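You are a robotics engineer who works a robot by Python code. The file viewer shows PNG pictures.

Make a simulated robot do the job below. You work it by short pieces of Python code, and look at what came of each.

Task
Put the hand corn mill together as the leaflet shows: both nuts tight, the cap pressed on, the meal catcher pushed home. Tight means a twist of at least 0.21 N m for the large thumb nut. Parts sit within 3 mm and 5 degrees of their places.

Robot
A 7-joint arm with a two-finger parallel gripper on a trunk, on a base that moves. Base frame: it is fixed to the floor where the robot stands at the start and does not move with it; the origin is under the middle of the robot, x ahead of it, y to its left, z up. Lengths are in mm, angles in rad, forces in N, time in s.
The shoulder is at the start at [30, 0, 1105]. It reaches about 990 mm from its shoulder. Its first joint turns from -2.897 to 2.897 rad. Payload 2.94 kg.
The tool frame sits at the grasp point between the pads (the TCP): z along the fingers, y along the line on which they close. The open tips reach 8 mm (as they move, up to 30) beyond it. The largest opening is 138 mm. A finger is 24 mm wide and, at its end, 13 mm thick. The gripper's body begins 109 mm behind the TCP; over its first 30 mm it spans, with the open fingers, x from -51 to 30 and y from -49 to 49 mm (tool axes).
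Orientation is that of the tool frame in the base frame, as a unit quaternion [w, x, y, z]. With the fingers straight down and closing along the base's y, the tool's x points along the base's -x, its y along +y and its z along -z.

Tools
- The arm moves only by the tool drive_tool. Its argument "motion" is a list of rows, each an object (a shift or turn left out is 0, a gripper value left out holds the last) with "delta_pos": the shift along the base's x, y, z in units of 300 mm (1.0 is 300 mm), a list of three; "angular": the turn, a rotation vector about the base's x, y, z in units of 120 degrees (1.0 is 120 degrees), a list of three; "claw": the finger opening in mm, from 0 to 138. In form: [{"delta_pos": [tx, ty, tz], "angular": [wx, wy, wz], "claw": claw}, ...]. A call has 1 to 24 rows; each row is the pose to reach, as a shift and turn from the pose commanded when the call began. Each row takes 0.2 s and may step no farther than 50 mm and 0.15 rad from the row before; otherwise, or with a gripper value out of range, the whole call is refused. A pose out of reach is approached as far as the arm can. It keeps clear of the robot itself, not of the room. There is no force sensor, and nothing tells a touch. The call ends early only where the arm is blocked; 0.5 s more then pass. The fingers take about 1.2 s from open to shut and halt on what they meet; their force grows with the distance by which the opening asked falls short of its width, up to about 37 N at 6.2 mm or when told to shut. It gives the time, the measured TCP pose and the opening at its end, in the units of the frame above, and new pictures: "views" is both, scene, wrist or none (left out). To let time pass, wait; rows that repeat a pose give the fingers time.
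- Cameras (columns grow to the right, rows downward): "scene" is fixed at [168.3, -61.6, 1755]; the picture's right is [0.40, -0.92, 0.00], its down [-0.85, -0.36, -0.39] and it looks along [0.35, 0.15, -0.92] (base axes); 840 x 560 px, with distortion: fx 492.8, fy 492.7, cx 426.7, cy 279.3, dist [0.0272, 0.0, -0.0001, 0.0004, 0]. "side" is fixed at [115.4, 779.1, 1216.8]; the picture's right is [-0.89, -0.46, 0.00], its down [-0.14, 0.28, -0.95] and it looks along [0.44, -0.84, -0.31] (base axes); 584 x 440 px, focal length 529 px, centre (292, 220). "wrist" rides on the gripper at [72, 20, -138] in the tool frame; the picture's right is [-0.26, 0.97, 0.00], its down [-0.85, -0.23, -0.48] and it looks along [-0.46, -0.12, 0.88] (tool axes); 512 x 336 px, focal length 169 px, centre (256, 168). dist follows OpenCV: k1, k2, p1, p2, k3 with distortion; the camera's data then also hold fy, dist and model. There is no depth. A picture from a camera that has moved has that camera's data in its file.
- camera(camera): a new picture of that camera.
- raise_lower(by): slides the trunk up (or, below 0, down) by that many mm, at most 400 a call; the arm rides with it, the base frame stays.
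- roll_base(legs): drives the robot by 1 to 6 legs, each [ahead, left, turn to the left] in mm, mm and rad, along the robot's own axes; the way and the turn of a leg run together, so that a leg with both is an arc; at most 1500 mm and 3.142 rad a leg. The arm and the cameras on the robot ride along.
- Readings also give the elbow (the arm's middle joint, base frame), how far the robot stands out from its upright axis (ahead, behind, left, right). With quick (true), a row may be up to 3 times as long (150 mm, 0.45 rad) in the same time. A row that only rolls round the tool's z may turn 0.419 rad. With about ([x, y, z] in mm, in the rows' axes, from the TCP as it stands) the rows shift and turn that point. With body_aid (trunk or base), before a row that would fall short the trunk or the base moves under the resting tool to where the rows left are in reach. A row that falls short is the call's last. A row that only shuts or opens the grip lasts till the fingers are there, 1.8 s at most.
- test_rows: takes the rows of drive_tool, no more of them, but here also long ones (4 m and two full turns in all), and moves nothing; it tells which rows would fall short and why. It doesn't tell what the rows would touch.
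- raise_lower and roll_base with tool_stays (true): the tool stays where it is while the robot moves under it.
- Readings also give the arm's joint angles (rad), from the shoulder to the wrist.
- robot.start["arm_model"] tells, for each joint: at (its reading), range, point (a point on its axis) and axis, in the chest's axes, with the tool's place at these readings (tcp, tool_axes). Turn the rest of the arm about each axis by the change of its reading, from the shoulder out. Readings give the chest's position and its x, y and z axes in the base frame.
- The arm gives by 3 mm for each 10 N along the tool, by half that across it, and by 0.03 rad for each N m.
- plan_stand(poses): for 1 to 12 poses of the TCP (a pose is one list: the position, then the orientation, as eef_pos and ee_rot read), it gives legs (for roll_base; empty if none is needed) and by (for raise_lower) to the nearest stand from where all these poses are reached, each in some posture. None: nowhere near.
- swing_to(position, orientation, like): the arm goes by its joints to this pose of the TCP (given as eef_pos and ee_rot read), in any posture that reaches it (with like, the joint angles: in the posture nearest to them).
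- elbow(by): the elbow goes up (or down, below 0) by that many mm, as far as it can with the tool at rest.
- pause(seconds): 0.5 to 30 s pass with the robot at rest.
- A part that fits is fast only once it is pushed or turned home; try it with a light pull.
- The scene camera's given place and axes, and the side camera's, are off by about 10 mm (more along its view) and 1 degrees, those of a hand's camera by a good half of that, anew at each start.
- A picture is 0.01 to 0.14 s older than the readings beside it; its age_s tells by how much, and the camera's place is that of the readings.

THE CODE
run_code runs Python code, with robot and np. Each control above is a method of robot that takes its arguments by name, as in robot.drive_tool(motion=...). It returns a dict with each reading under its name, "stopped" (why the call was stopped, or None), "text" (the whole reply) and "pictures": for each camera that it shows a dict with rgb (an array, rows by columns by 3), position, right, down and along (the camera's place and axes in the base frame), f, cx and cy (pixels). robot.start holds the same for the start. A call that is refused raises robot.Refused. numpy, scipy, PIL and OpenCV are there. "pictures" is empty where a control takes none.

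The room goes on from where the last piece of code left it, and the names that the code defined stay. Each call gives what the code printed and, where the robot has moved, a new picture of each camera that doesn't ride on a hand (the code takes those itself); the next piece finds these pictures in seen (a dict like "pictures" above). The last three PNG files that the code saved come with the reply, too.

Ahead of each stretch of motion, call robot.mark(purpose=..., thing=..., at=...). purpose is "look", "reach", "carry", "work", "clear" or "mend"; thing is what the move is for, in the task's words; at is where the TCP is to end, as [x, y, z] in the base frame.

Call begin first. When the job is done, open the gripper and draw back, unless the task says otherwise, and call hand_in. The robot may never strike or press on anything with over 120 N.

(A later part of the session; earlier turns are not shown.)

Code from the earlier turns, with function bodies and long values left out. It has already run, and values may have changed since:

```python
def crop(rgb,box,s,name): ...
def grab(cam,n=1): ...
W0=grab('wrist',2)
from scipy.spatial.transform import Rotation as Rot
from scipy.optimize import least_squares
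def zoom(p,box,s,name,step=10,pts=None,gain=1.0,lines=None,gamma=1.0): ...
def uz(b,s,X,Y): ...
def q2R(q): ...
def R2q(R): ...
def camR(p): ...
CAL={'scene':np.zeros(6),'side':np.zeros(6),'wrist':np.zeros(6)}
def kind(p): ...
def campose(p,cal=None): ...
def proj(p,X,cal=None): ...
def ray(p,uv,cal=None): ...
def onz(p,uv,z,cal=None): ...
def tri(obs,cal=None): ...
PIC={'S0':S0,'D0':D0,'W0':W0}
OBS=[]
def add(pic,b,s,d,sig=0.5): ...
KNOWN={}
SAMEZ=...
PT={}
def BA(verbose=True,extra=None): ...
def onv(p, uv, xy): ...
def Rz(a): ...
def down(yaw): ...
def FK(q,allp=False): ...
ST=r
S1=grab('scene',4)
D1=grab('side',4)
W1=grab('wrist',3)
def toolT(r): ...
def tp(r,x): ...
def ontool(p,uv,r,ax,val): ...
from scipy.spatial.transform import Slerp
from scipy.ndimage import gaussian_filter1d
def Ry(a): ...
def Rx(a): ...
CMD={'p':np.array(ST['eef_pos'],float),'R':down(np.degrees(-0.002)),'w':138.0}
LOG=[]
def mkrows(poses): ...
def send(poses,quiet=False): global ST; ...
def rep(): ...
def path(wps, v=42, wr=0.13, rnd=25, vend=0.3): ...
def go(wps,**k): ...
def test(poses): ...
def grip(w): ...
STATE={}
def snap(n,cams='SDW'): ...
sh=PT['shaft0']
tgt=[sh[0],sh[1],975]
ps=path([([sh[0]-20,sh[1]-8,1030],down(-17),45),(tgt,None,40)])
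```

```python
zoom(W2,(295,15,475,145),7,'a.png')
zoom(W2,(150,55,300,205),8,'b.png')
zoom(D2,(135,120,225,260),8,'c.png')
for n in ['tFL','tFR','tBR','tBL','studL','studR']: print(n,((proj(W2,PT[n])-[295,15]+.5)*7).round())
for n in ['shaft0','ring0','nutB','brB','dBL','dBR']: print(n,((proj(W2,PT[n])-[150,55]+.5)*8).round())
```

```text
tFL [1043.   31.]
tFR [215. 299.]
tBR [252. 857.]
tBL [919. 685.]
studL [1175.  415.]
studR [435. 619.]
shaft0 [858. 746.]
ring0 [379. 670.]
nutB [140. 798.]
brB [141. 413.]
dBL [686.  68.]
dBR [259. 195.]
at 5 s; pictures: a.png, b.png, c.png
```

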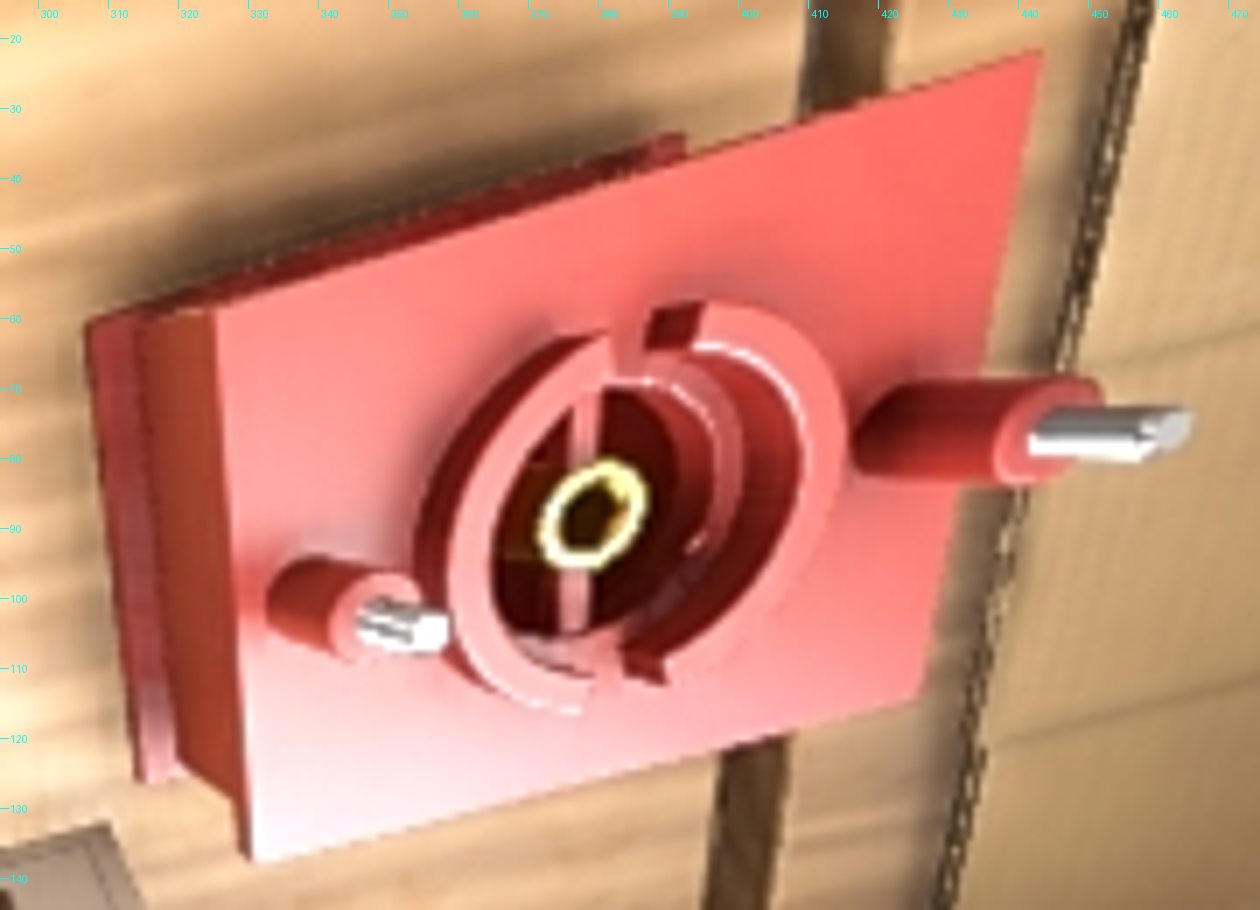

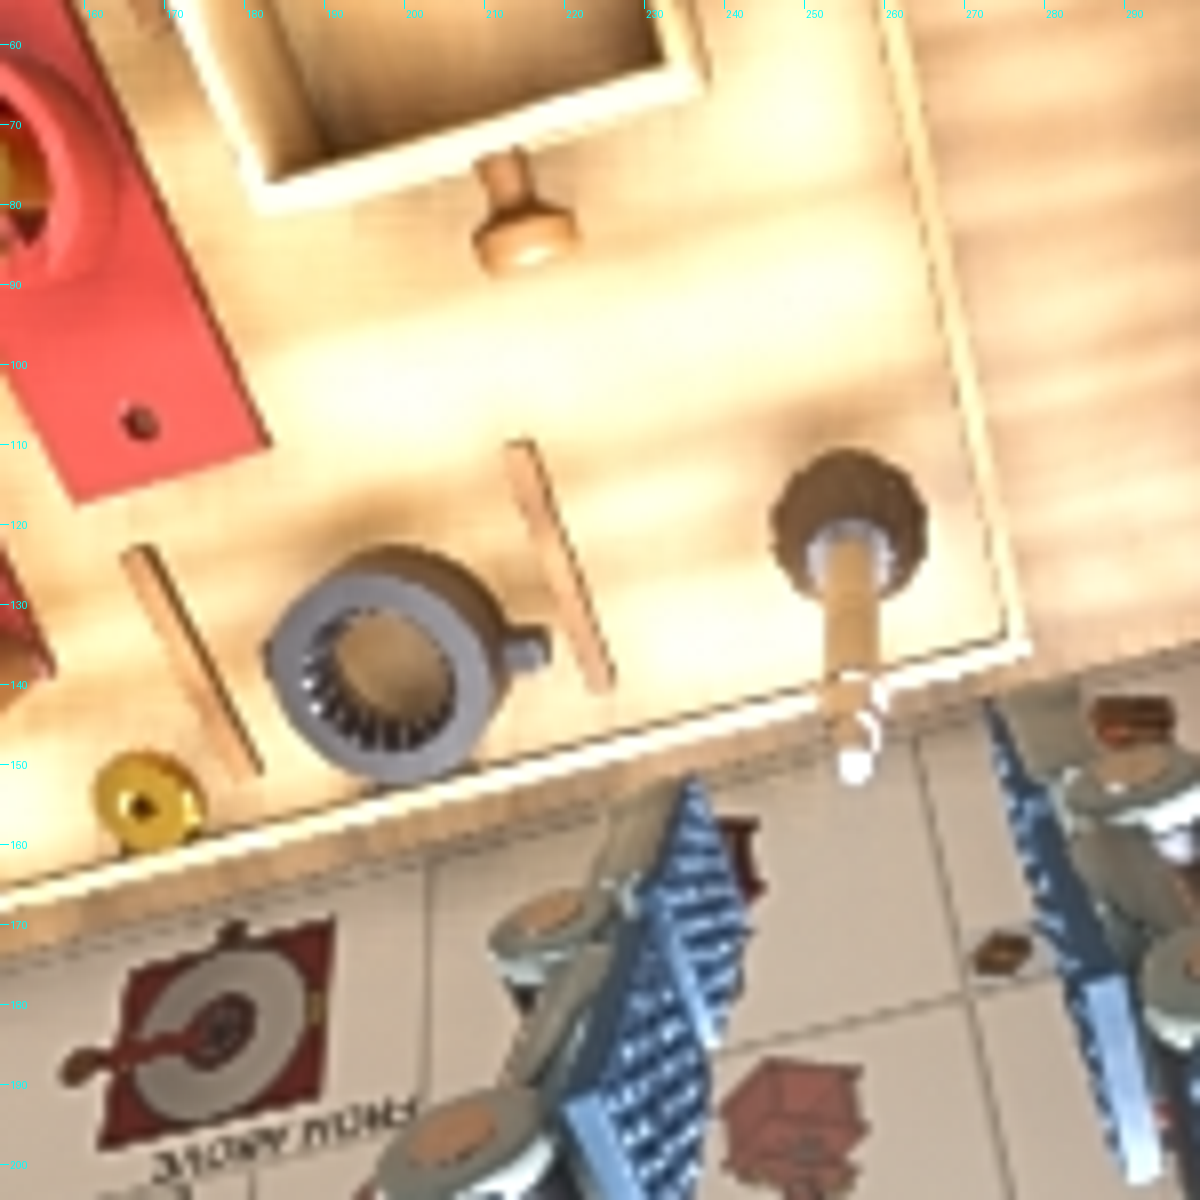

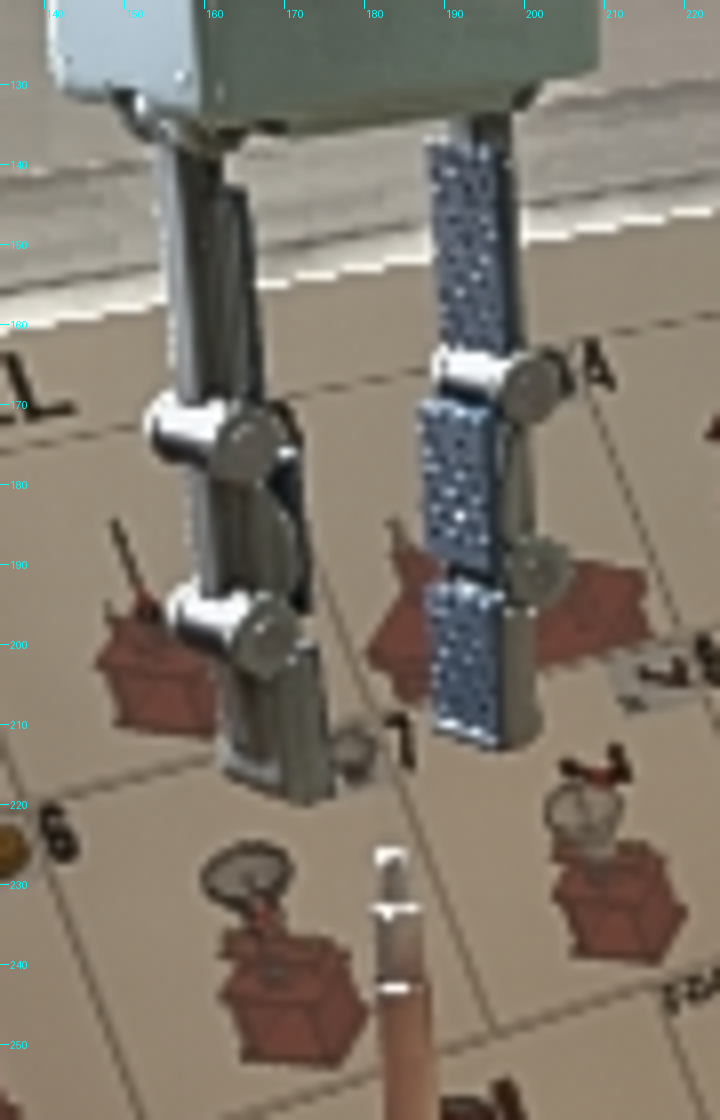

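```python
zoom(W2,(5,10,195,185),6.5,'a.png')
zoom(W2,(235,105,280,160),20,'b.png',gamma=1.5,step=5)
zoom(S2,(420,130,485,240),10,'c.png')
```

```text
at 5 s; pictures: a.png, b.png, c.png
```

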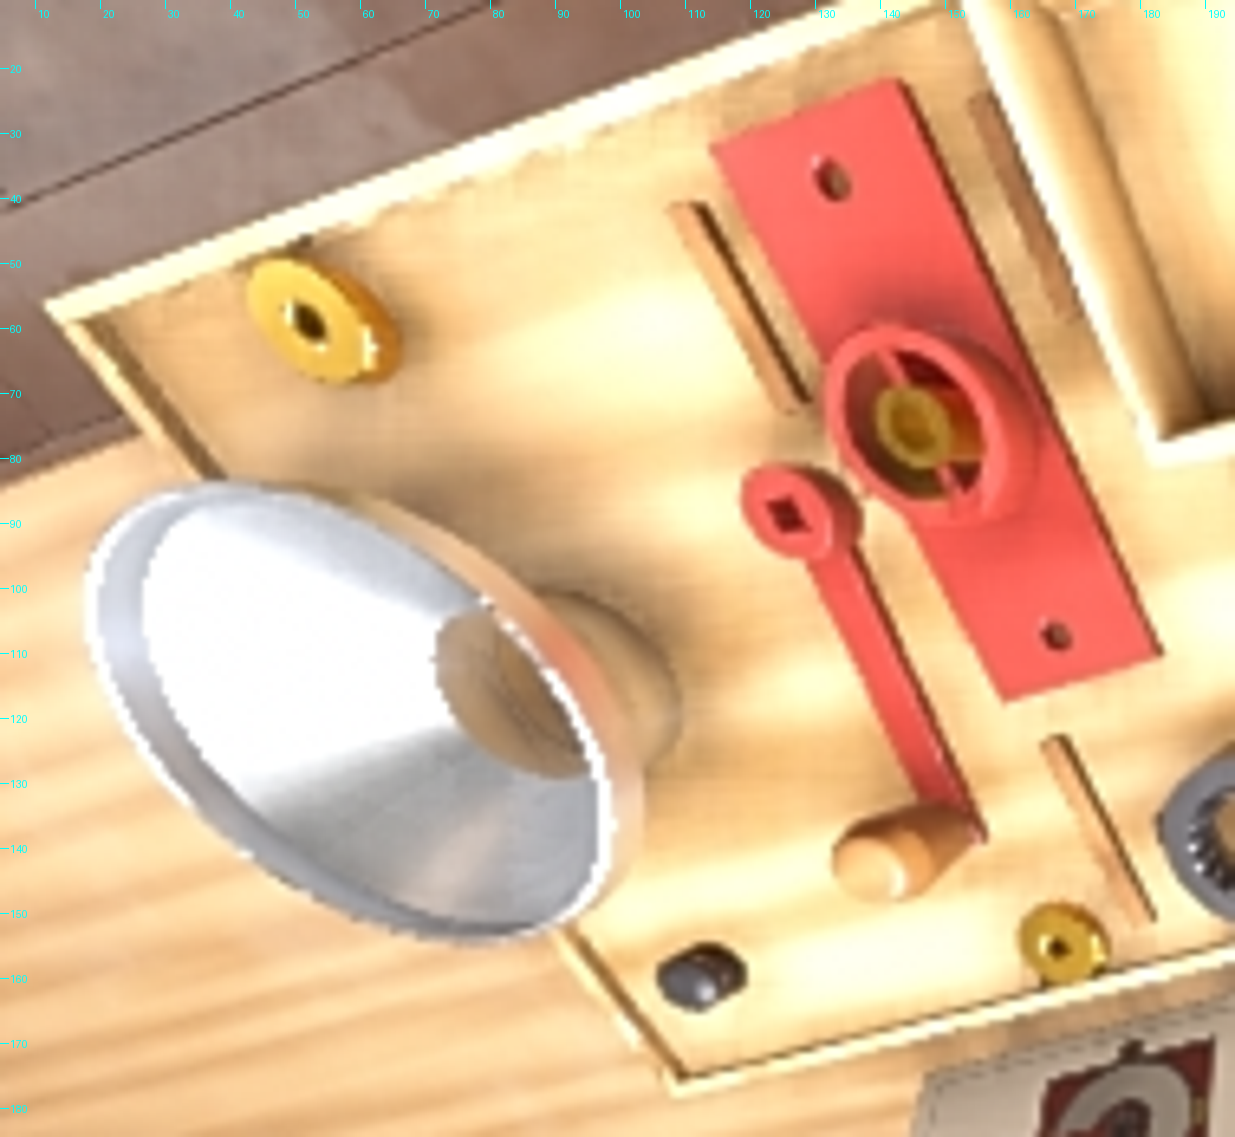

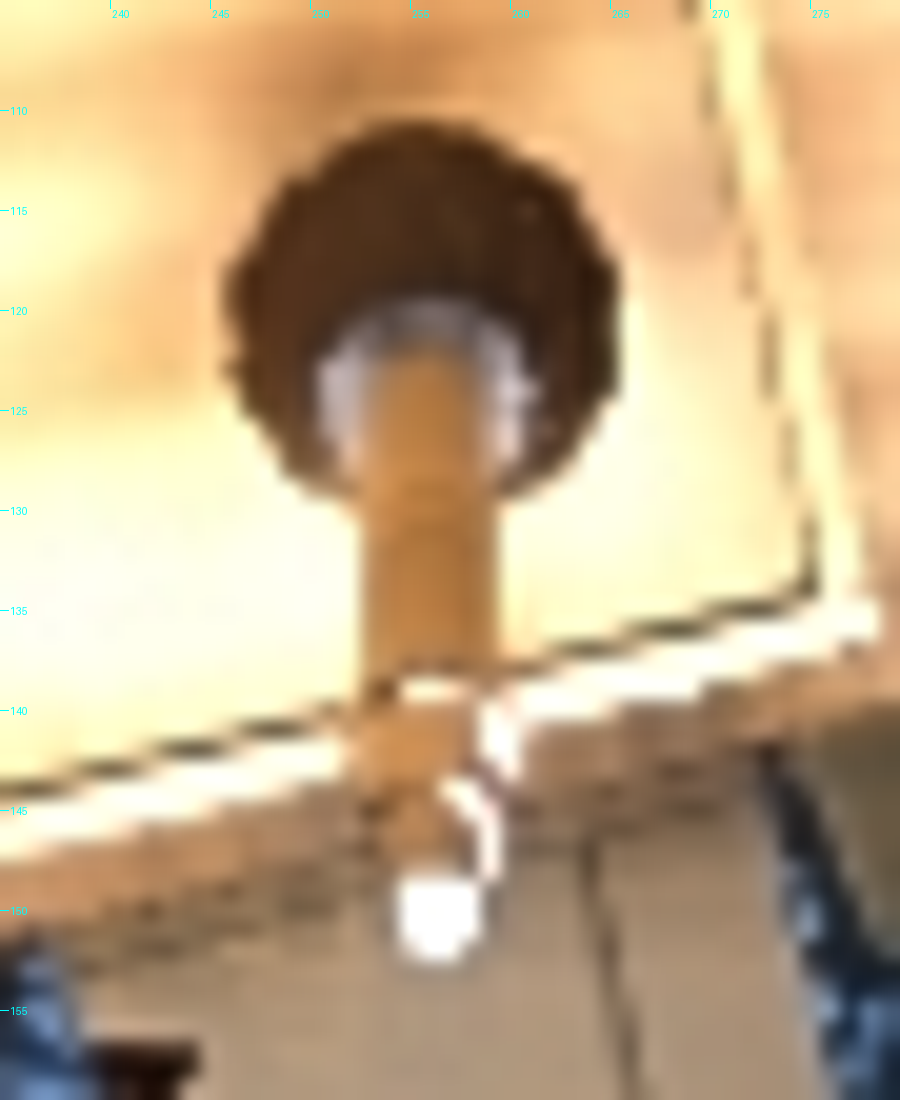

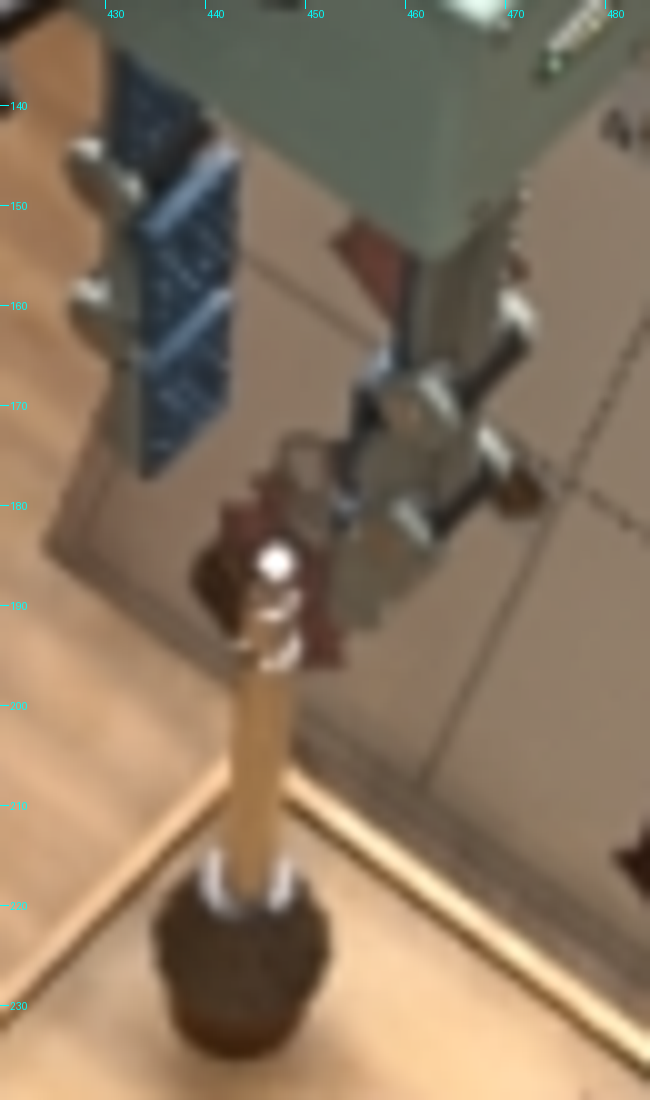

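```python
add('W2',(295,15),7,dict(tFL=(1045,47),tFR=(216,308),tBR=(251,863),tBL=(920,696),studL=(1172,427),studR=(430,632),bush=(593,515)),0.4)
add('S0',(320,115),10,dict(bush=(517,462)),0.3)
add('W2',(150,55),8,dict(shaft0=(855,767),ring0=(380,677),nutB=(143,806),brB=(140,423),trBL=(1032,655)),0.4)
add('D0',(150,215),7,dict(trBL=(48,692)),0.8)
add('W2',(5,10),6.5,dict(trFR=(40,302),nutA=(309,321),brF=(831,178),brC=(912,426),crank0=(787,514),brFR=(709,148),brFL=(897,76),brBR=(1004,703),trBR=(674,1096),cap0=(686,986),knob0=(868,868)),0.5)
SAMEZ[2].append('trBL')
# per-picture pose noise for the wrist camera
def campose(p,cal=None):
    cal=cal or CAL; c=cal[kind(p)]
    if p.get('id') in cal: c=c+cal[p['id']]
    R=camR(p); t=np.array(p['position'],float)
    return R@Rot.from_rotvec(c[3:]).as_matrix(), t+R@c[:3]
def BA(verbose=True,show=None):
    for k,p in PIC.items():
        if k[0]=='W': p['id']=k
    cnt={}
    for o in OBS: cnt[o[0]]=cnt.get(o[0],0)+1
    names=sorted(n for n in cnt if n not in KNOWN and cnt[n]>1)
    use=[o for o in OBS if o[0] in names or o[0] in KNOWN]
    bypic={}
    for o in use: bypic.setdefault(o[1],[]).append(o)
    ws=[k for k in bypic if k[0]=='W']; keys=['scene','side','wrist']+ws; n0=6*len(keys)
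    x0=np.concatenate([CAL.get(k,np.zeros(6)) for k in keys]+[tri([(PIC[o[1]],o[2]) for o in OBS if o[0]==n]) for n in names])
    sig=np.array([[7,7,15,.012,.012,.012]]*2+[[4,4,6,.007,.007,.007]]+[[.5,.5,.5,.002,.002,.002]]*len(ws)).ravel()
    def unp(x):
        cal={k:x[6*i:6*i+6] for i,k in enumerate(keys)}
        pts=dict(KNOWN); pts.update({n:x[n0+3*i:n0+3+3*i] for i,n in enumerate(names)}); return cal,pts
    def f(x):
        cal,pts=unp(x); r=[x[:n0]/sig]
        for k,os_ in bypic.items():
            r.append(((proj(PIC[k],[pts[o[0]] for o in os_],cal)-[o[2] for o in os_])/np.array([o[3] for o in os_])[:,None]).ravel())
        for g in SAMEZ:
            z=np.array([pts[n][2] for n in g if n in pts]); r.append((z-z.mean())/0.3)
        return np.concatenate(r)
    s=least_squares(f,x0,loss='soft_l1',f_scale=2.0,x_scale='jac')
    cal,pts=unp(s.x); CAL.update(cal); PT.update(pts)
    if verbose:
        sd=np.sqrt(np.diag(np.linalg.inv(s.jac.T@s.jac)))
        for k in cal: print(k,np.round(cal[k][:3],1),np.round(np.degrees(cal[k][3:]),2))
        for i,n in enumerate(names):
            bad=[(o[1],(proj(PIC[o[1]],pts[n])-o[2]).round(1).tolist()) for o in use if o[0]==n and np.abs(proj(PIC[o[1]],pts[n])-o[2]).max()>0.8]
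            if show is None or n in show or bad: print(n,pts[n].round(1),sd[n0+3*i:n0+3+3*i].round(1),bad)
        for n in KNOWN:
            bad=[(o[1],(proj(PIC[o[1]],pts[n])-o[2]).round(1).tolist()) for o in use if o[0]==n and np.abs(proj(PIC[o[1]],pts[n])-o[2]).max()>0.8]
            if bad: print(n,bad)
BA()
def totool(r,X): R,t=toolT(r); return (np.array(X)-t)@R
print(totool(ST,W2['position']),totool(STATE.get(1,robot.start),W0['position']))
a=tri([(W2,uz((150,55),8,692,772)),(D2,uz((135,120),8,498,752))]); print('M+ corner',totool(ST,a))
a=tri([(W2,uz((150,55),8,988,700)),(D2,uz((135,120),8,336,798)),(S2,uz((420,130),10,150,480))]); print('P+ corner',totool(ST,a))
print(ontool(D2,uz((135,120),8,466,746),ST,1,-19.85), ontool(W2,uz((150,55),8,692,772),ST,0,11.5), ontool(W2,uz((150,55),8,988,700),ST,0,11.5))
print('knuckles',ontool(W2,uz((150,55),8,545,912),ST,0,14),ontool(W2,uz((150,55),8,452,1130),ST,0,14))
```

```text
scene [-0.3 -4.2 26. ] [-0.74  0.59 -0.41]
side [ 2.3 -2.9 -2.4] [-0.11 -0.05  0.25]
wrist [-2.2 -1.  -5.8] [-0.22  0.15  0.09]
W0 [ 0.1 -0.1 -0. ] [ 0.05  0.06 -0.  ]
W1 [-0.1  0.2  0. ] [-0.11 -0.    0.02]
W2 [-0.  -0.1 -0. ] [ 0.03 -0.04 -0.01]
bFL [677.4 383.6 748.8] [1.7 1.6 1.7] []
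bFR [637.  240.5 748.9] [1.5 1.5 1.7] []
brB [559.1 -38.5 752.8] [1.1 1.1 1.3] []
brBR [564.5 -68.8 752.8] [1.2 1.2 1.3] []
brC [501.1 -20.7 773.8] [1.  1.1 1.4] []
brF [444.2  -3.2 752.9] [1.  1.1 1.3] []
brFL [438.1  28.3 752.7] [1.  1.  1.3] []
brFR [421.9 -25.1 752.7] [1.  1.1 1.3] []
bush [718.8 294.6 839.9] [2.3 2.3 4.1] []
cap0 [ 575.9 -236.4  761.6] [1.3 1.6 1.7] []
crank0 [493.1 -76.4 761.4] [1.  1.1 1.4] []
dBL [576.1 126.4 798.2] [1.3 1.2 1.3] []
dBR [547.3  37.3 798.3] [1.2 1.2 1.3] []
dFL [475.  159.7 798.2] [1.1 1.2 1.3] []
dFR [445.5  68.6 798.3] [1.1 1.2 1.3] []
knob0 [ 583.  -113.8  800. ] [1.1 1.3 1.5] []
nutA [ 392.2 -147.7  760.3] [1.  1.1 1.3] []
nutB [ 636.1 -112.8  760.2] [1.2 1.2 1.3] []
ring0 [641.3 -20.3 777.8] [1.2 1.1 1.5] []
shaft0 [676.2 103.8 924. ] [1.  0.9 1.2] []
studL [735.3 352.  893.1] [1.4 1.4 1.3] []
studR [701.7 236.7 893.1] [1.2 1.1 1.3] []
tBL [797.2 349.4 839.9] [1.7 1.5 1.4] []
tBR [754.4 205.2 839.9] [1.5 1.2 1.4] []
tFL [682.1 382.8 839.9] [1.4 1.5 1.4] []
tFR [640.4 239.4 839.8] [1.1 1.1 1.4] []
trBL [735.1 126.8 753.1] [1.6 1.3 1.4] []
trBR [ 602.5 -291.2  753.1] [1.5 1.6 1.3] []
trFL [477.7 208.1 753.1] [1.2 1.2 1.3] []
trFR [ 346.  -212.2  753.1] [1.1 1.2 1.3] []
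f0R [('D0', [-1.1, -0.5])]
f1Pp [('W1', [-0.9, 0.3])]
f1Mm [('D1', [0.9, -0.3])]
[  73.07453679   19.57116391 -136.86347802] [  72.32425508   19.5        -137.94492426]
M+ corner [ 11.6249569  -21.28063577  31.69625797]
P+ corner [11.47808892 20.38600055 31.95773345]
[  1.9 -19.9  32.1] [ 11.5 -21.4  32.1] [11.5 20.5 30.7]
knuckles [ 14.  -34.2  -6.2] [ 14.  -34.9 -45.8]
at 5 s; pictures: none, as the robot has not moved
```

```python
def grab(cam,n=1):
    global ST
    rs=[robot.camera(camera=cam) for i in range(n)]
    ps=[r['pictures'][cam] for r in rs]
    p=dict(ps[-1]); p['rgb']=np.mean([q['rgb'] for q in ps],0).round().astype(np.uint8)
    if 'eef_pos' in rs[-1]: ST=rs[-1]; p['st']={k:v for k,v in ST.items() if k!='pictures'}
    return p
def snap(n,cams='SDW'):
    for c in cams:
        PIC[c+str(n)]=grab({'S':'scene','D':'side','W':'wrist'}[c],3); globals()[c+str(n)]=PIC[c+str(n)]
    STATE[n]=ST; rep()
grab('wrist'); rep()
sh=PT['shaft0']; e=toolT(ST)[1]-CMD['p']
tgt=np.array([sh[0],sh[1],926.5])-e*[1,1,0.5]
robot.mark(purpose="reach",thing="shaft with the cone burr",at=tgt.tolist())
ps=path([(tgt+[0,0,20],None,28),(tgt,None,22)],v=25)
send(ps+[(tgt,CMD['R'],0)])
snap(3)
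zoom(D3,(135,150,235,335),6,'a.png')
zoom(W3,(200,90,320,230),8,'b.png')
```

```text
t 5.4 pos [674.9 105.5 977. ] err [0.3 0.2 2. ] rot err deg [0.15 0.21 0.2 ] w 39.7 q [0.08, 0.487, -0.22, 1.662, 0.12, 1.009, -0.045]
t 7.3 pos [676.9 104.  926.3] err [1.  0.5 0.8] rot err deg [0.16 0.32 0.09] w 8.5 q [0.093, 0.564, -0.204, 1.7, 0.141, 0.897, -0.061]
t 7.3 pos [676.9 104.  926.3] err [1.  0.5 0.8] rot err deg [0.16 0.32 0.09] w 8.5 q [0.093, 0.564, -0.204, 1.7, 0.141, 0.897, -0.061]
at 7 s; pictures: scene, side, a.png, b.png
```

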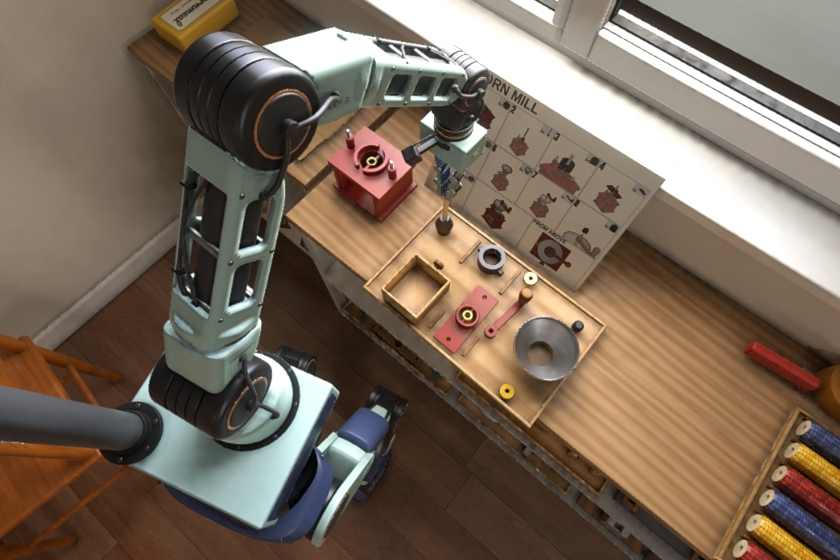

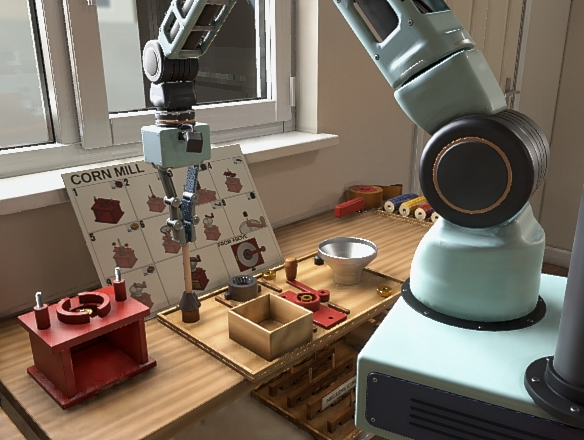

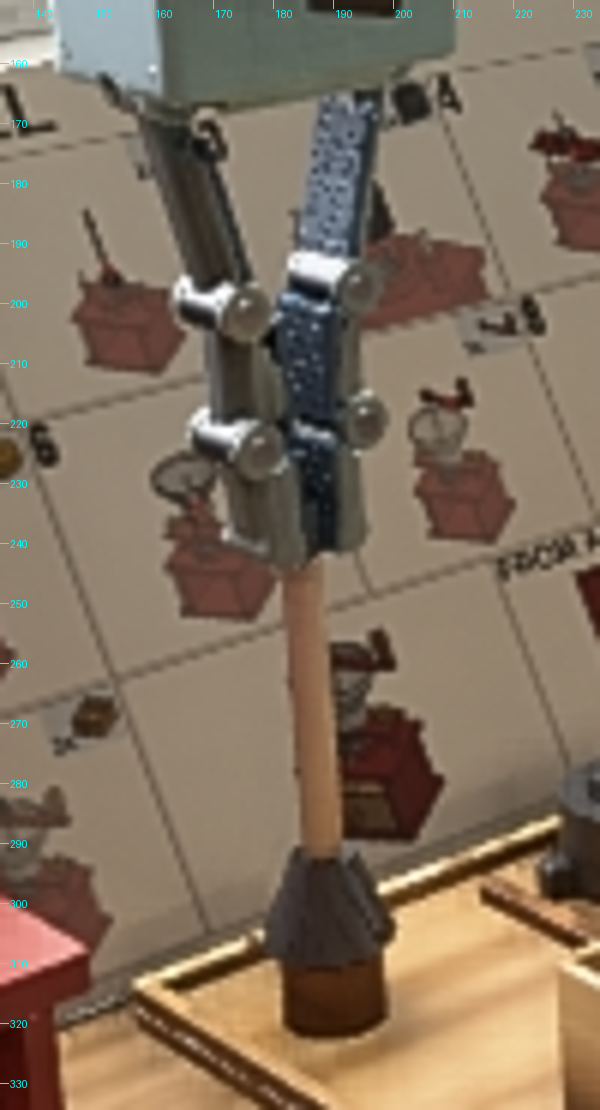

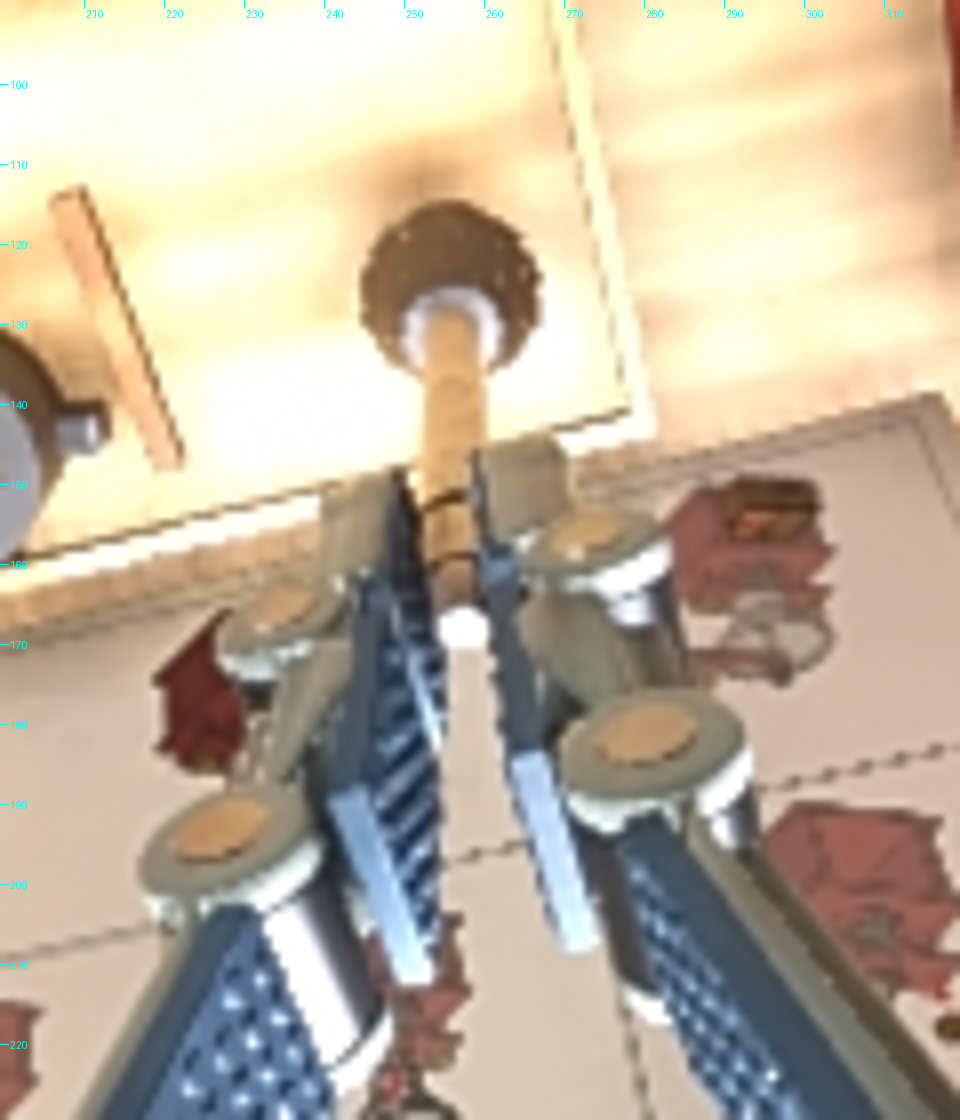

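```python
G=STATE[3]
SH_tool=dict(top=totool(G,PT['shaft0']),cone=totool(G,[PT['shaft0'][0],PT['shaft0'][1],771]))
print(SH_tool)
MC=np.array([718.5,294.3,839.9]); MY=-16.3
p0=CMD['p'].copy()
tgt=np.array([MC[0]-0.3,MC[1]-0.3,1045])
ps=path([(p0+[0,0,35],None,0)],v=20,vend=1.0)
c=dict(CMD); CMD.update(p=ps[-1][0])
ps+=path([(p0+[0,0,180],None,0),([tgt[0],tgt[1],1100],down(MY),0),(tgt,None,0)],v=40,rnd=35)
CMD.update(c); print(len(ps)); print(np.array([p[0] for p in ps]).round())
robot.mark(purpose="carry",thing="shaft with the cone burr",at=tgt.tolist())
send(ps); snap(4)
zoom(D4,(10,150,170,350),6,'a.png')
zoom(W4,(190,60,330,200),8,'b.png')
```

```text
{'top': array([ 0.58971783, -0.42708327,  2.28909281]), 'cone': array([ -0.36350218,  -0.5948304 , 155.30019023])}
15
[[ 676.  104.  932.]
 [ 676.  104.  945.]
 [ 676.  104.  960.]
 [ 676.  104.  978.]
 [ 676.  104. 1010.]
 [ 676.  104. 1049.]
 [ 676.  105. 1087.]
 [ 681.  126. 1104.]
 [ 689.  163. 1104.]
 [ 698.  202. 1103.]
 [ 706.  240. 1102.]
 [ 714.  277. 1099.]
 [ 718.  293. 1079.]
 [ 718.  294. 1057.]
 [ 718.  294. 1045.]]
t 10.8 pos [ 718.1  294.8 1048. ] err [-0.1  0.8  3. ] rot err deg [ 0.03  0.23 -0.03] w 0.0 q [-0.208, 0.496, -0.126, 1.422, 0.065, 1.23, 0.361]
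t 10.8 pos [ 718.1  294.8 1048. ] err [-0.1  0.8  3. ] rot err deg [ 0.03  0.23 -0.03] w 0.0 q [-0.208, 0.496, -0.126, 1.422, 0.065, 1.23, 0.361]
at 11 s; pictures: scene, side, a.png, b.png
```

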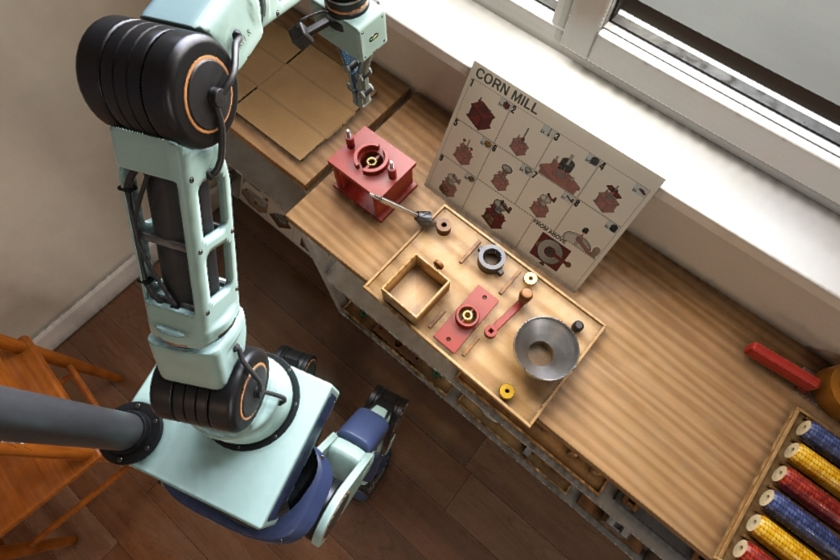

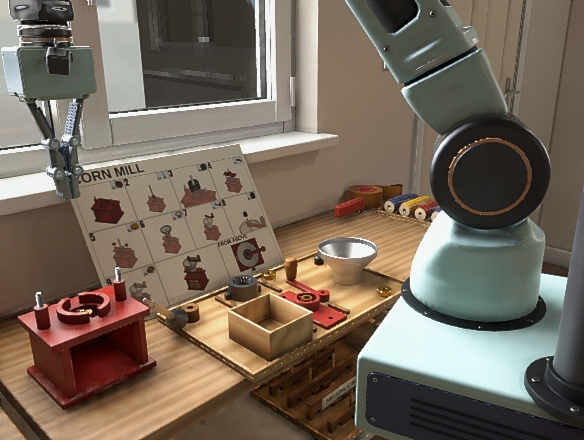

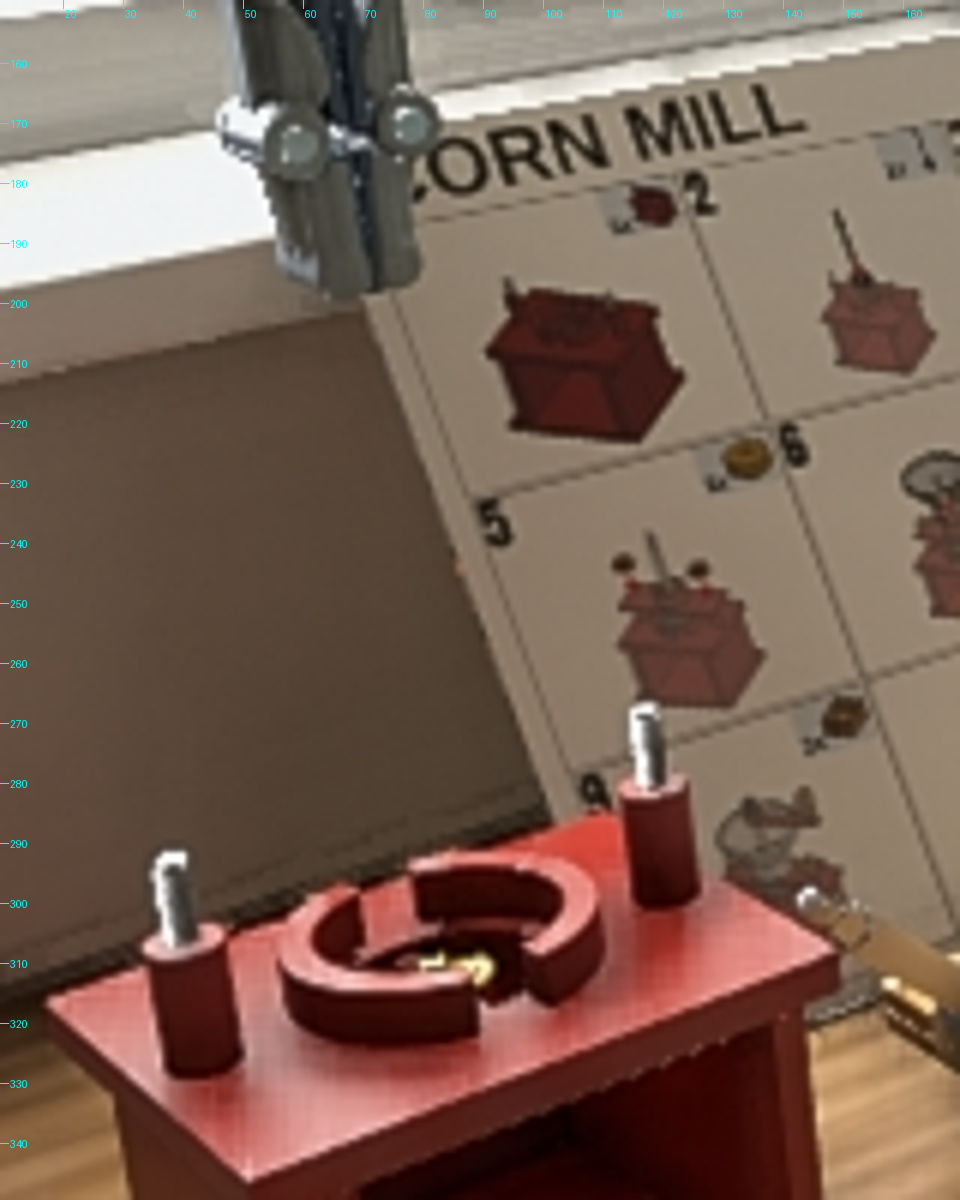

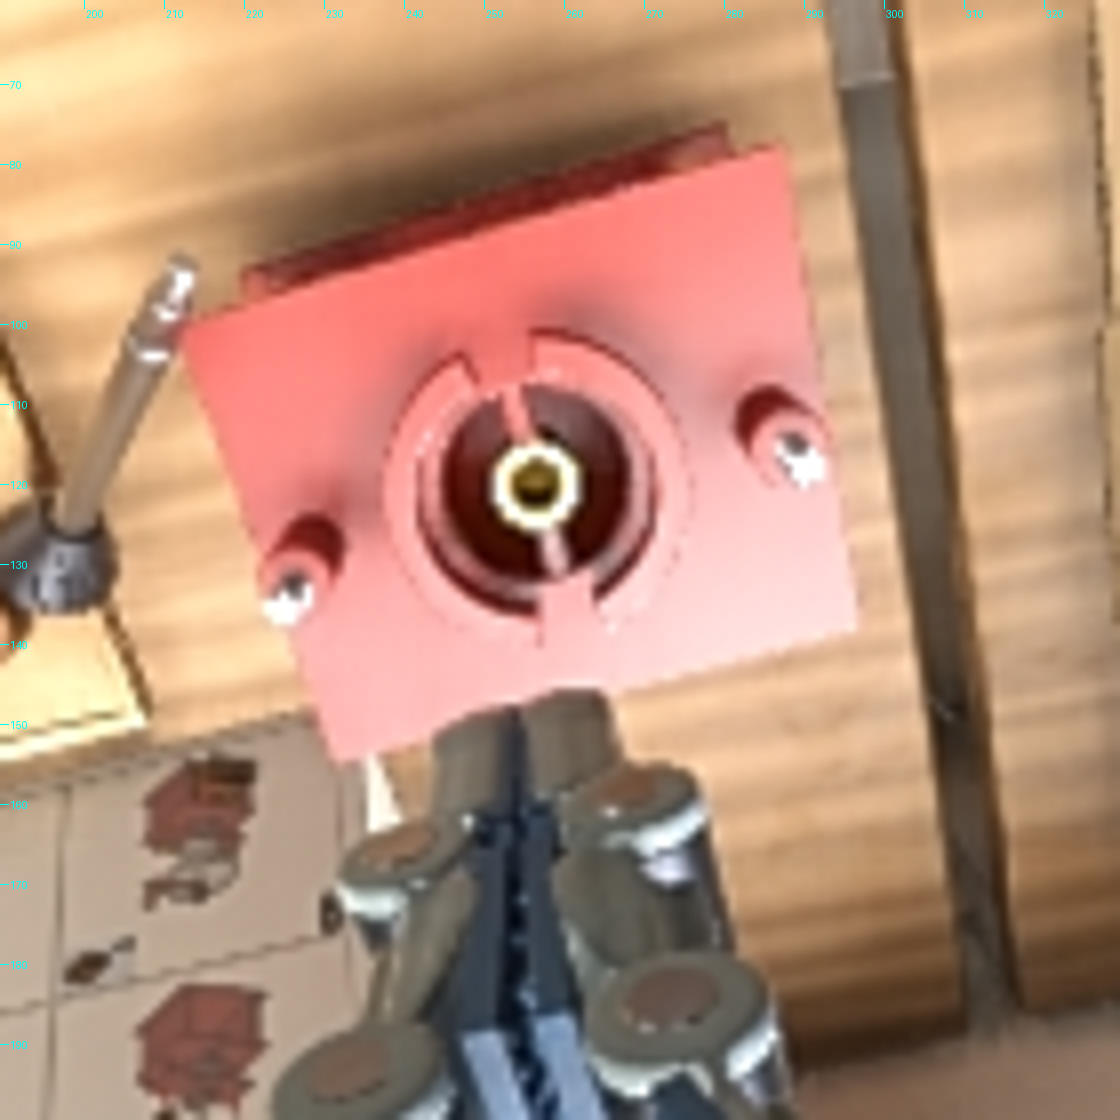

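```python
snap(5)
zoom(S5,(350,175,470,255),10,'a.png')
zoom(D5,(115,280,225,350),11,'b.png')
zoom(W5,(160,80,240,160),13,'c.png')
print(LOG[-1]['text'])
```

```text
t 10.8 pos [ 718.1  294.8 1048. ] err [-0.1  0.8  3. ] rot err deg [ 0.03  0.23 -0.03] w 0.0 q [-0.208, 0.496, -0.126, 1.422, 0.065, 1.23, 0.361]
time: 10.8
eef_pos: [718.1, 294.8, 1048.0]
ee_rot: [-0.002, 0.142, 0.99, 0.0]
gripper_width: 0.0
joint angles: [-0.208, 0.496, -0.126, 1.422, 0.065, 1.23, 0.361]
elbow: [378.0, 266.0, 1407.5]
joints allow a turn about the tool's z of: [3.316, -4.014]
trunk travel left (down, up): [-325.0, 129.0]
robot x, y, heading: [153.7, 233.0, -0.002]
stands out: [621.0, 283.0, 283.0, 283.0]
chest position: [150.3, 229.8, 1104.2]
chest axes: [[1.0, 0.0, 0.0001], [0.0, 1.0, 0.0], [-0.0001, 0.0, 1.0]]
at 11 s; pictures: a.png, b.png, c.png
```

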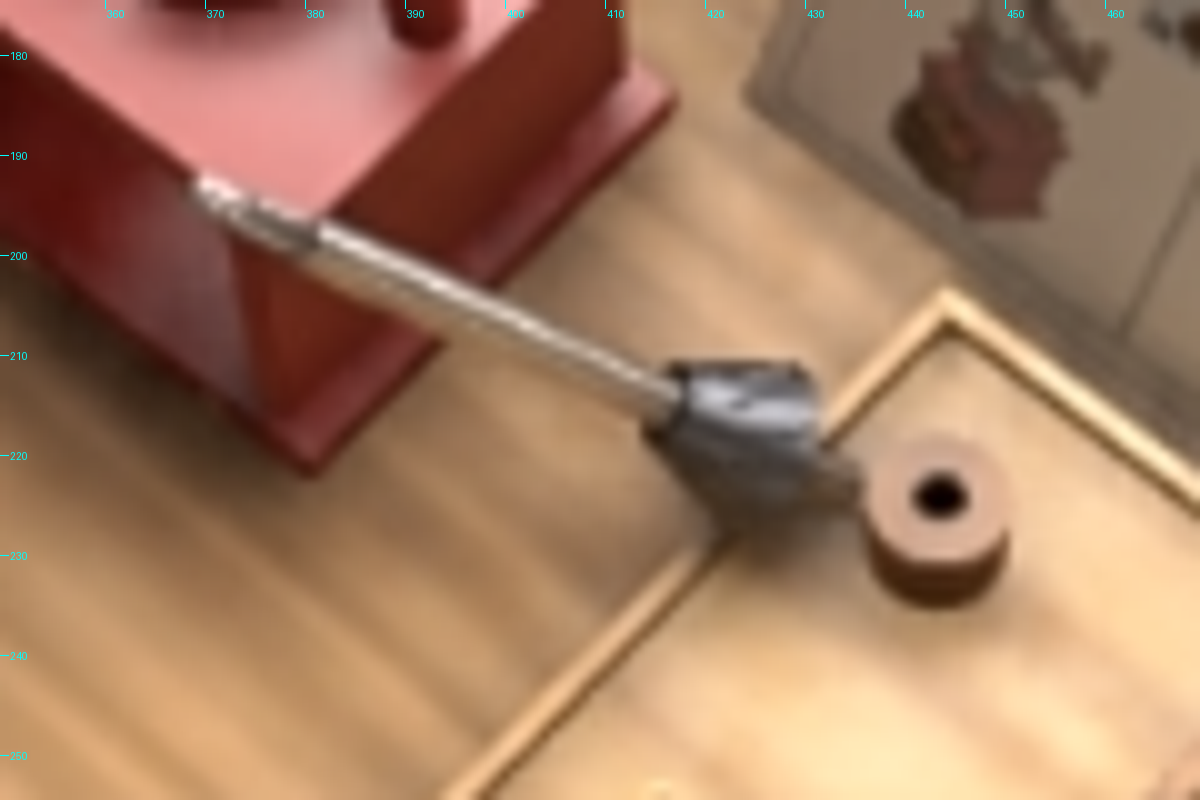

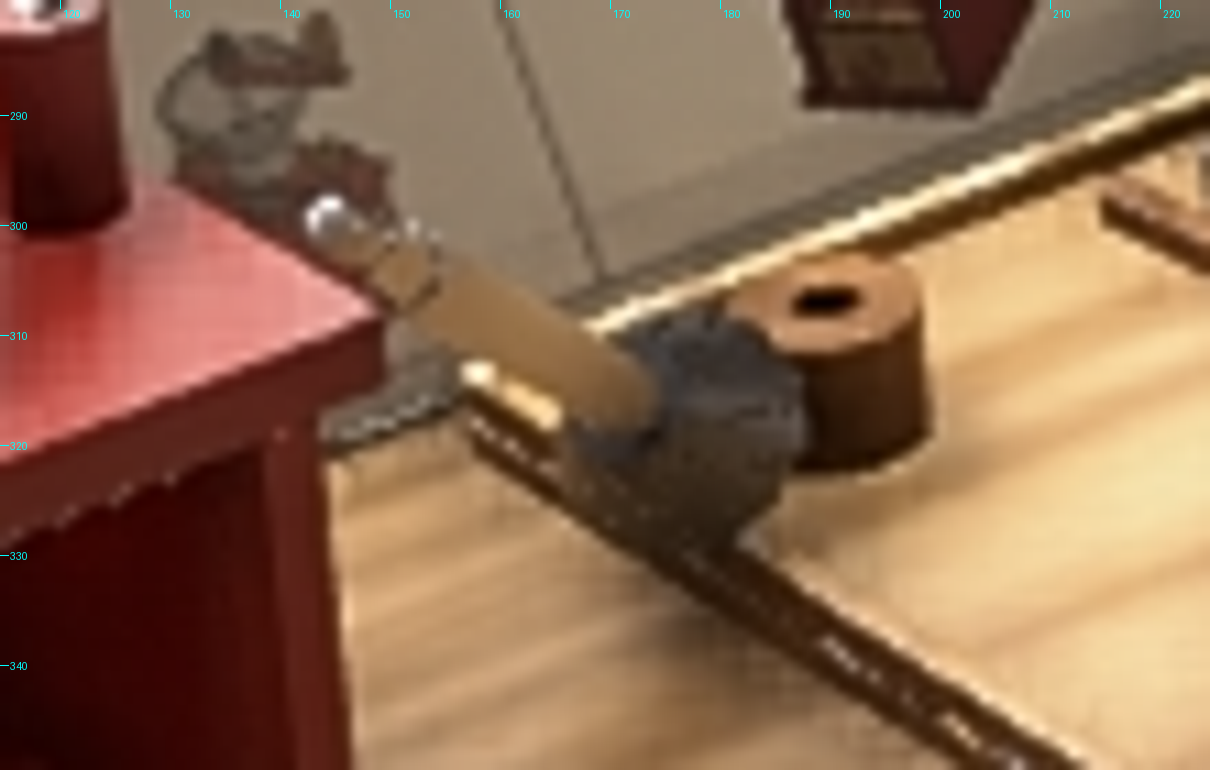

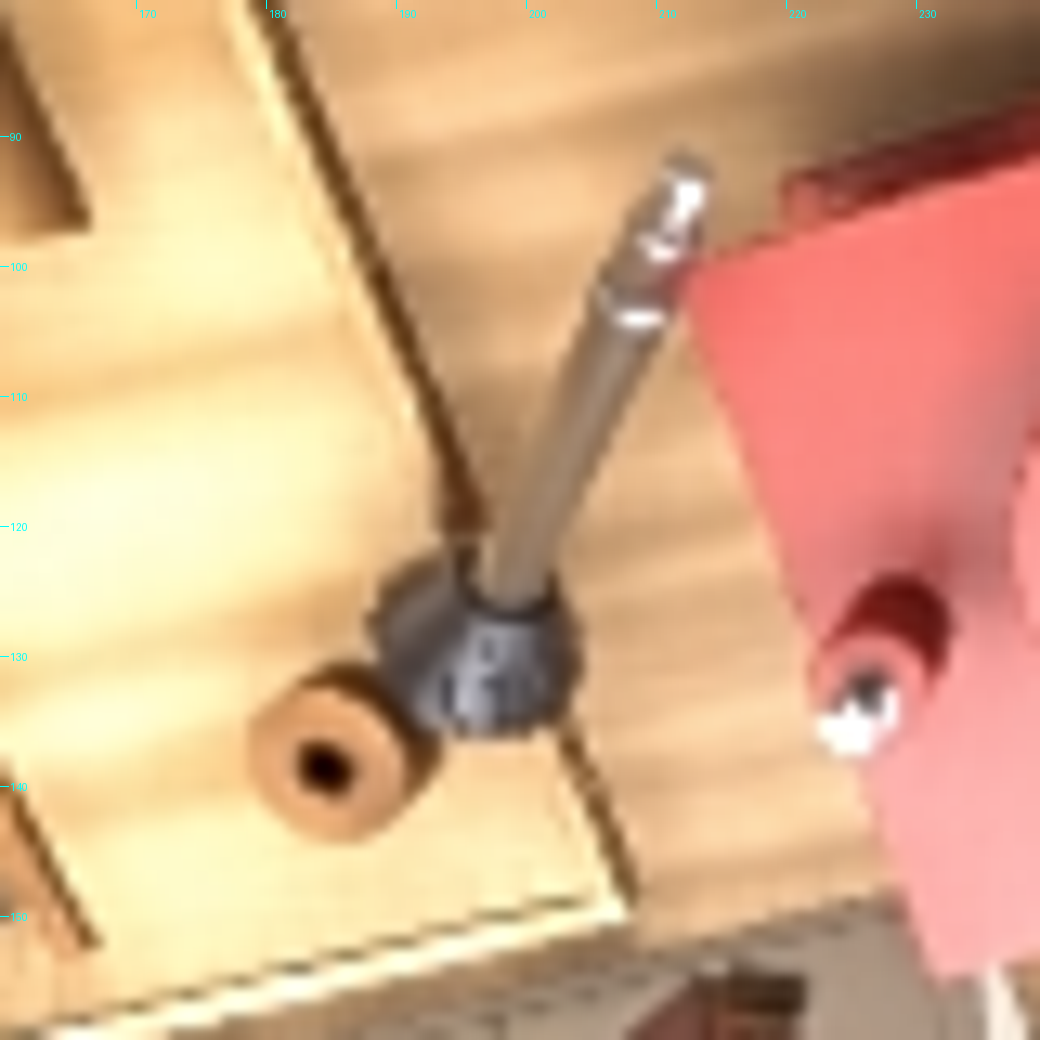

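```python
add('W4',(190,60),8,dict(tFL=(786,144),tBL=(860,626),tBR=(337,766),studL=(803,468),studR=(285,606),bush=(536,486)),0.4)
add('W5',(160,80),13,dict(holder=(324,768),tFR=(672,275)),0.4)
add('S5',(350,175),10,dict(holder=(940,495)),0.4)
add('D5',(115,280),11,dict(holder=(826,299)),0.4)
SAMEZ[0].append('bush')
BA(show=['holder','bush','studL','studR','tFR','tFL','tBL','tBR','shaft0'])
top=tri([(S5,uz((350,175),10,198,185)),(D5,uz((115,280),11,322,217)),(W5,uz((160,80),13,690,168))])
ct=tri([(S5,uz((350,175),10,668,400)),(D5,uz((115,280),11,622,402)),(W5,uz((160,80),13,513,588))])
shd=tri([(S5,uz((350,175),10,312,245)),(D5,uz((115,280),11,418,283)),(W5,uz((160,80),13,632,300))])
print(top,shd,ct,np.linalg.norm(top-ct),np.linalg.norm(top-shd))
ax=(top-ct)/np.linalg.norm(top-ct); print(ax,'elev',np.degrees(np.arcsin(ax[2])),'az',np.degrees(np.arctan2(ax[1],ax[0])))
def circ(c,r,n=(0,0,1),N=40):
    n=np.array(n,float); a=np.cross(n,[1,0,0] if abs(n[0])<.9 else [0,1,0]); a/=np.linalg.norm(a); b=np.cross(n,a)
    t=np.linspace(0,2*np.pi,N)[:,None]; return np.array(c)+r*(np.cos(t)*a+np.sin(t)*b)
def shaftlines(top,ax):
    return [circ(top,3,ax),circ(top-12*ax,4.5,ax),circ(top-30*ax,5,ax),circ(top-125*ax,9.5,ax),circ(top-150*ax,19.5,ax),circ(top-154*ax,19.5,ax),circ(top-174*ax,5,ax),np.array([top,top-174*ax])]
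L=shaftlines(top,ax)
zoom(S5,(350,175,470,255),10,'a.png',lines=[proj(S5,l) for l in L])
zoom(D5,(115,280,225,350),11,'b.png',lines=[proj(D5,l) for l in L])
zoom(W5,(160,80,240,160),13,'c.png',lines=[proj(W5,l) for l in L])
```

```text
scene [-0.6 -4.5 25.1] [-0.75  0.62 -0.31]
side [ 0.2 -2.2 -3.9] [-0.09  0.05  0.25]
wrist [-2.1 -1.  -5.7] [-0.18  0.08  0.16]
W0 [ 0.1 -0.1 -0.1] [ 0.05  0.09 -0.01]
W1 [-0.1  0.2  0. ] [-0.13  0.02  0.03]
W2 [0.2 0.1 0.3] [-0.05 -0.02  0.02]
W4 [-0.2 -0.1 -0.2] [ 0.05 -0.06 -0.03]
W5 [-0.  -0.1 -0.1] [ 0.04 -0.02  0.  ]
bush [720.1 294.7 838.9] [1.1 1.  1.3] []
holder [676.  104.  769.5] [1.2 1.2 1.4] []
shaft0 [677.  103.5 923.4] [0.9 0.8 1.2] []
studL [736.8 352.1 892.3] [1.1 1.1 1.2] []
studR [702.9 236.9 892.2] [1.  0.9 1.2] []
tBL [798.6 349.5 839. ] [1.3 1.2 1.3] []
tBR [756.2 205.2 838.9] [1.2 1.  1.3] []
tFL [683.7 383.4 838.9] [1.1 1.2 1.2] [('S0', [-0.1, -0.8])]
tFR [641.6 239.6 838.9] [1.  0.9 1.2] []
f0R [('D0', [-1.4, -0.5])]
f1Pp [('W1', [-1.0, 0.2])]
f1Mm [('D1', [1.0, -0.4])]
[633.76603023 256.10115083 862.4257415 ] [641.03911187 233.67219053 841.27268173] [667.26560789 165.21589085 782.51599655] 125.5703767776135 31.676614632283453
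[-0.2667793   0.72377946  0.63637418] elev 39.52197914927463 az 110.23348178848293
at 11 s; pictures: a.png, b.png, c.png
```

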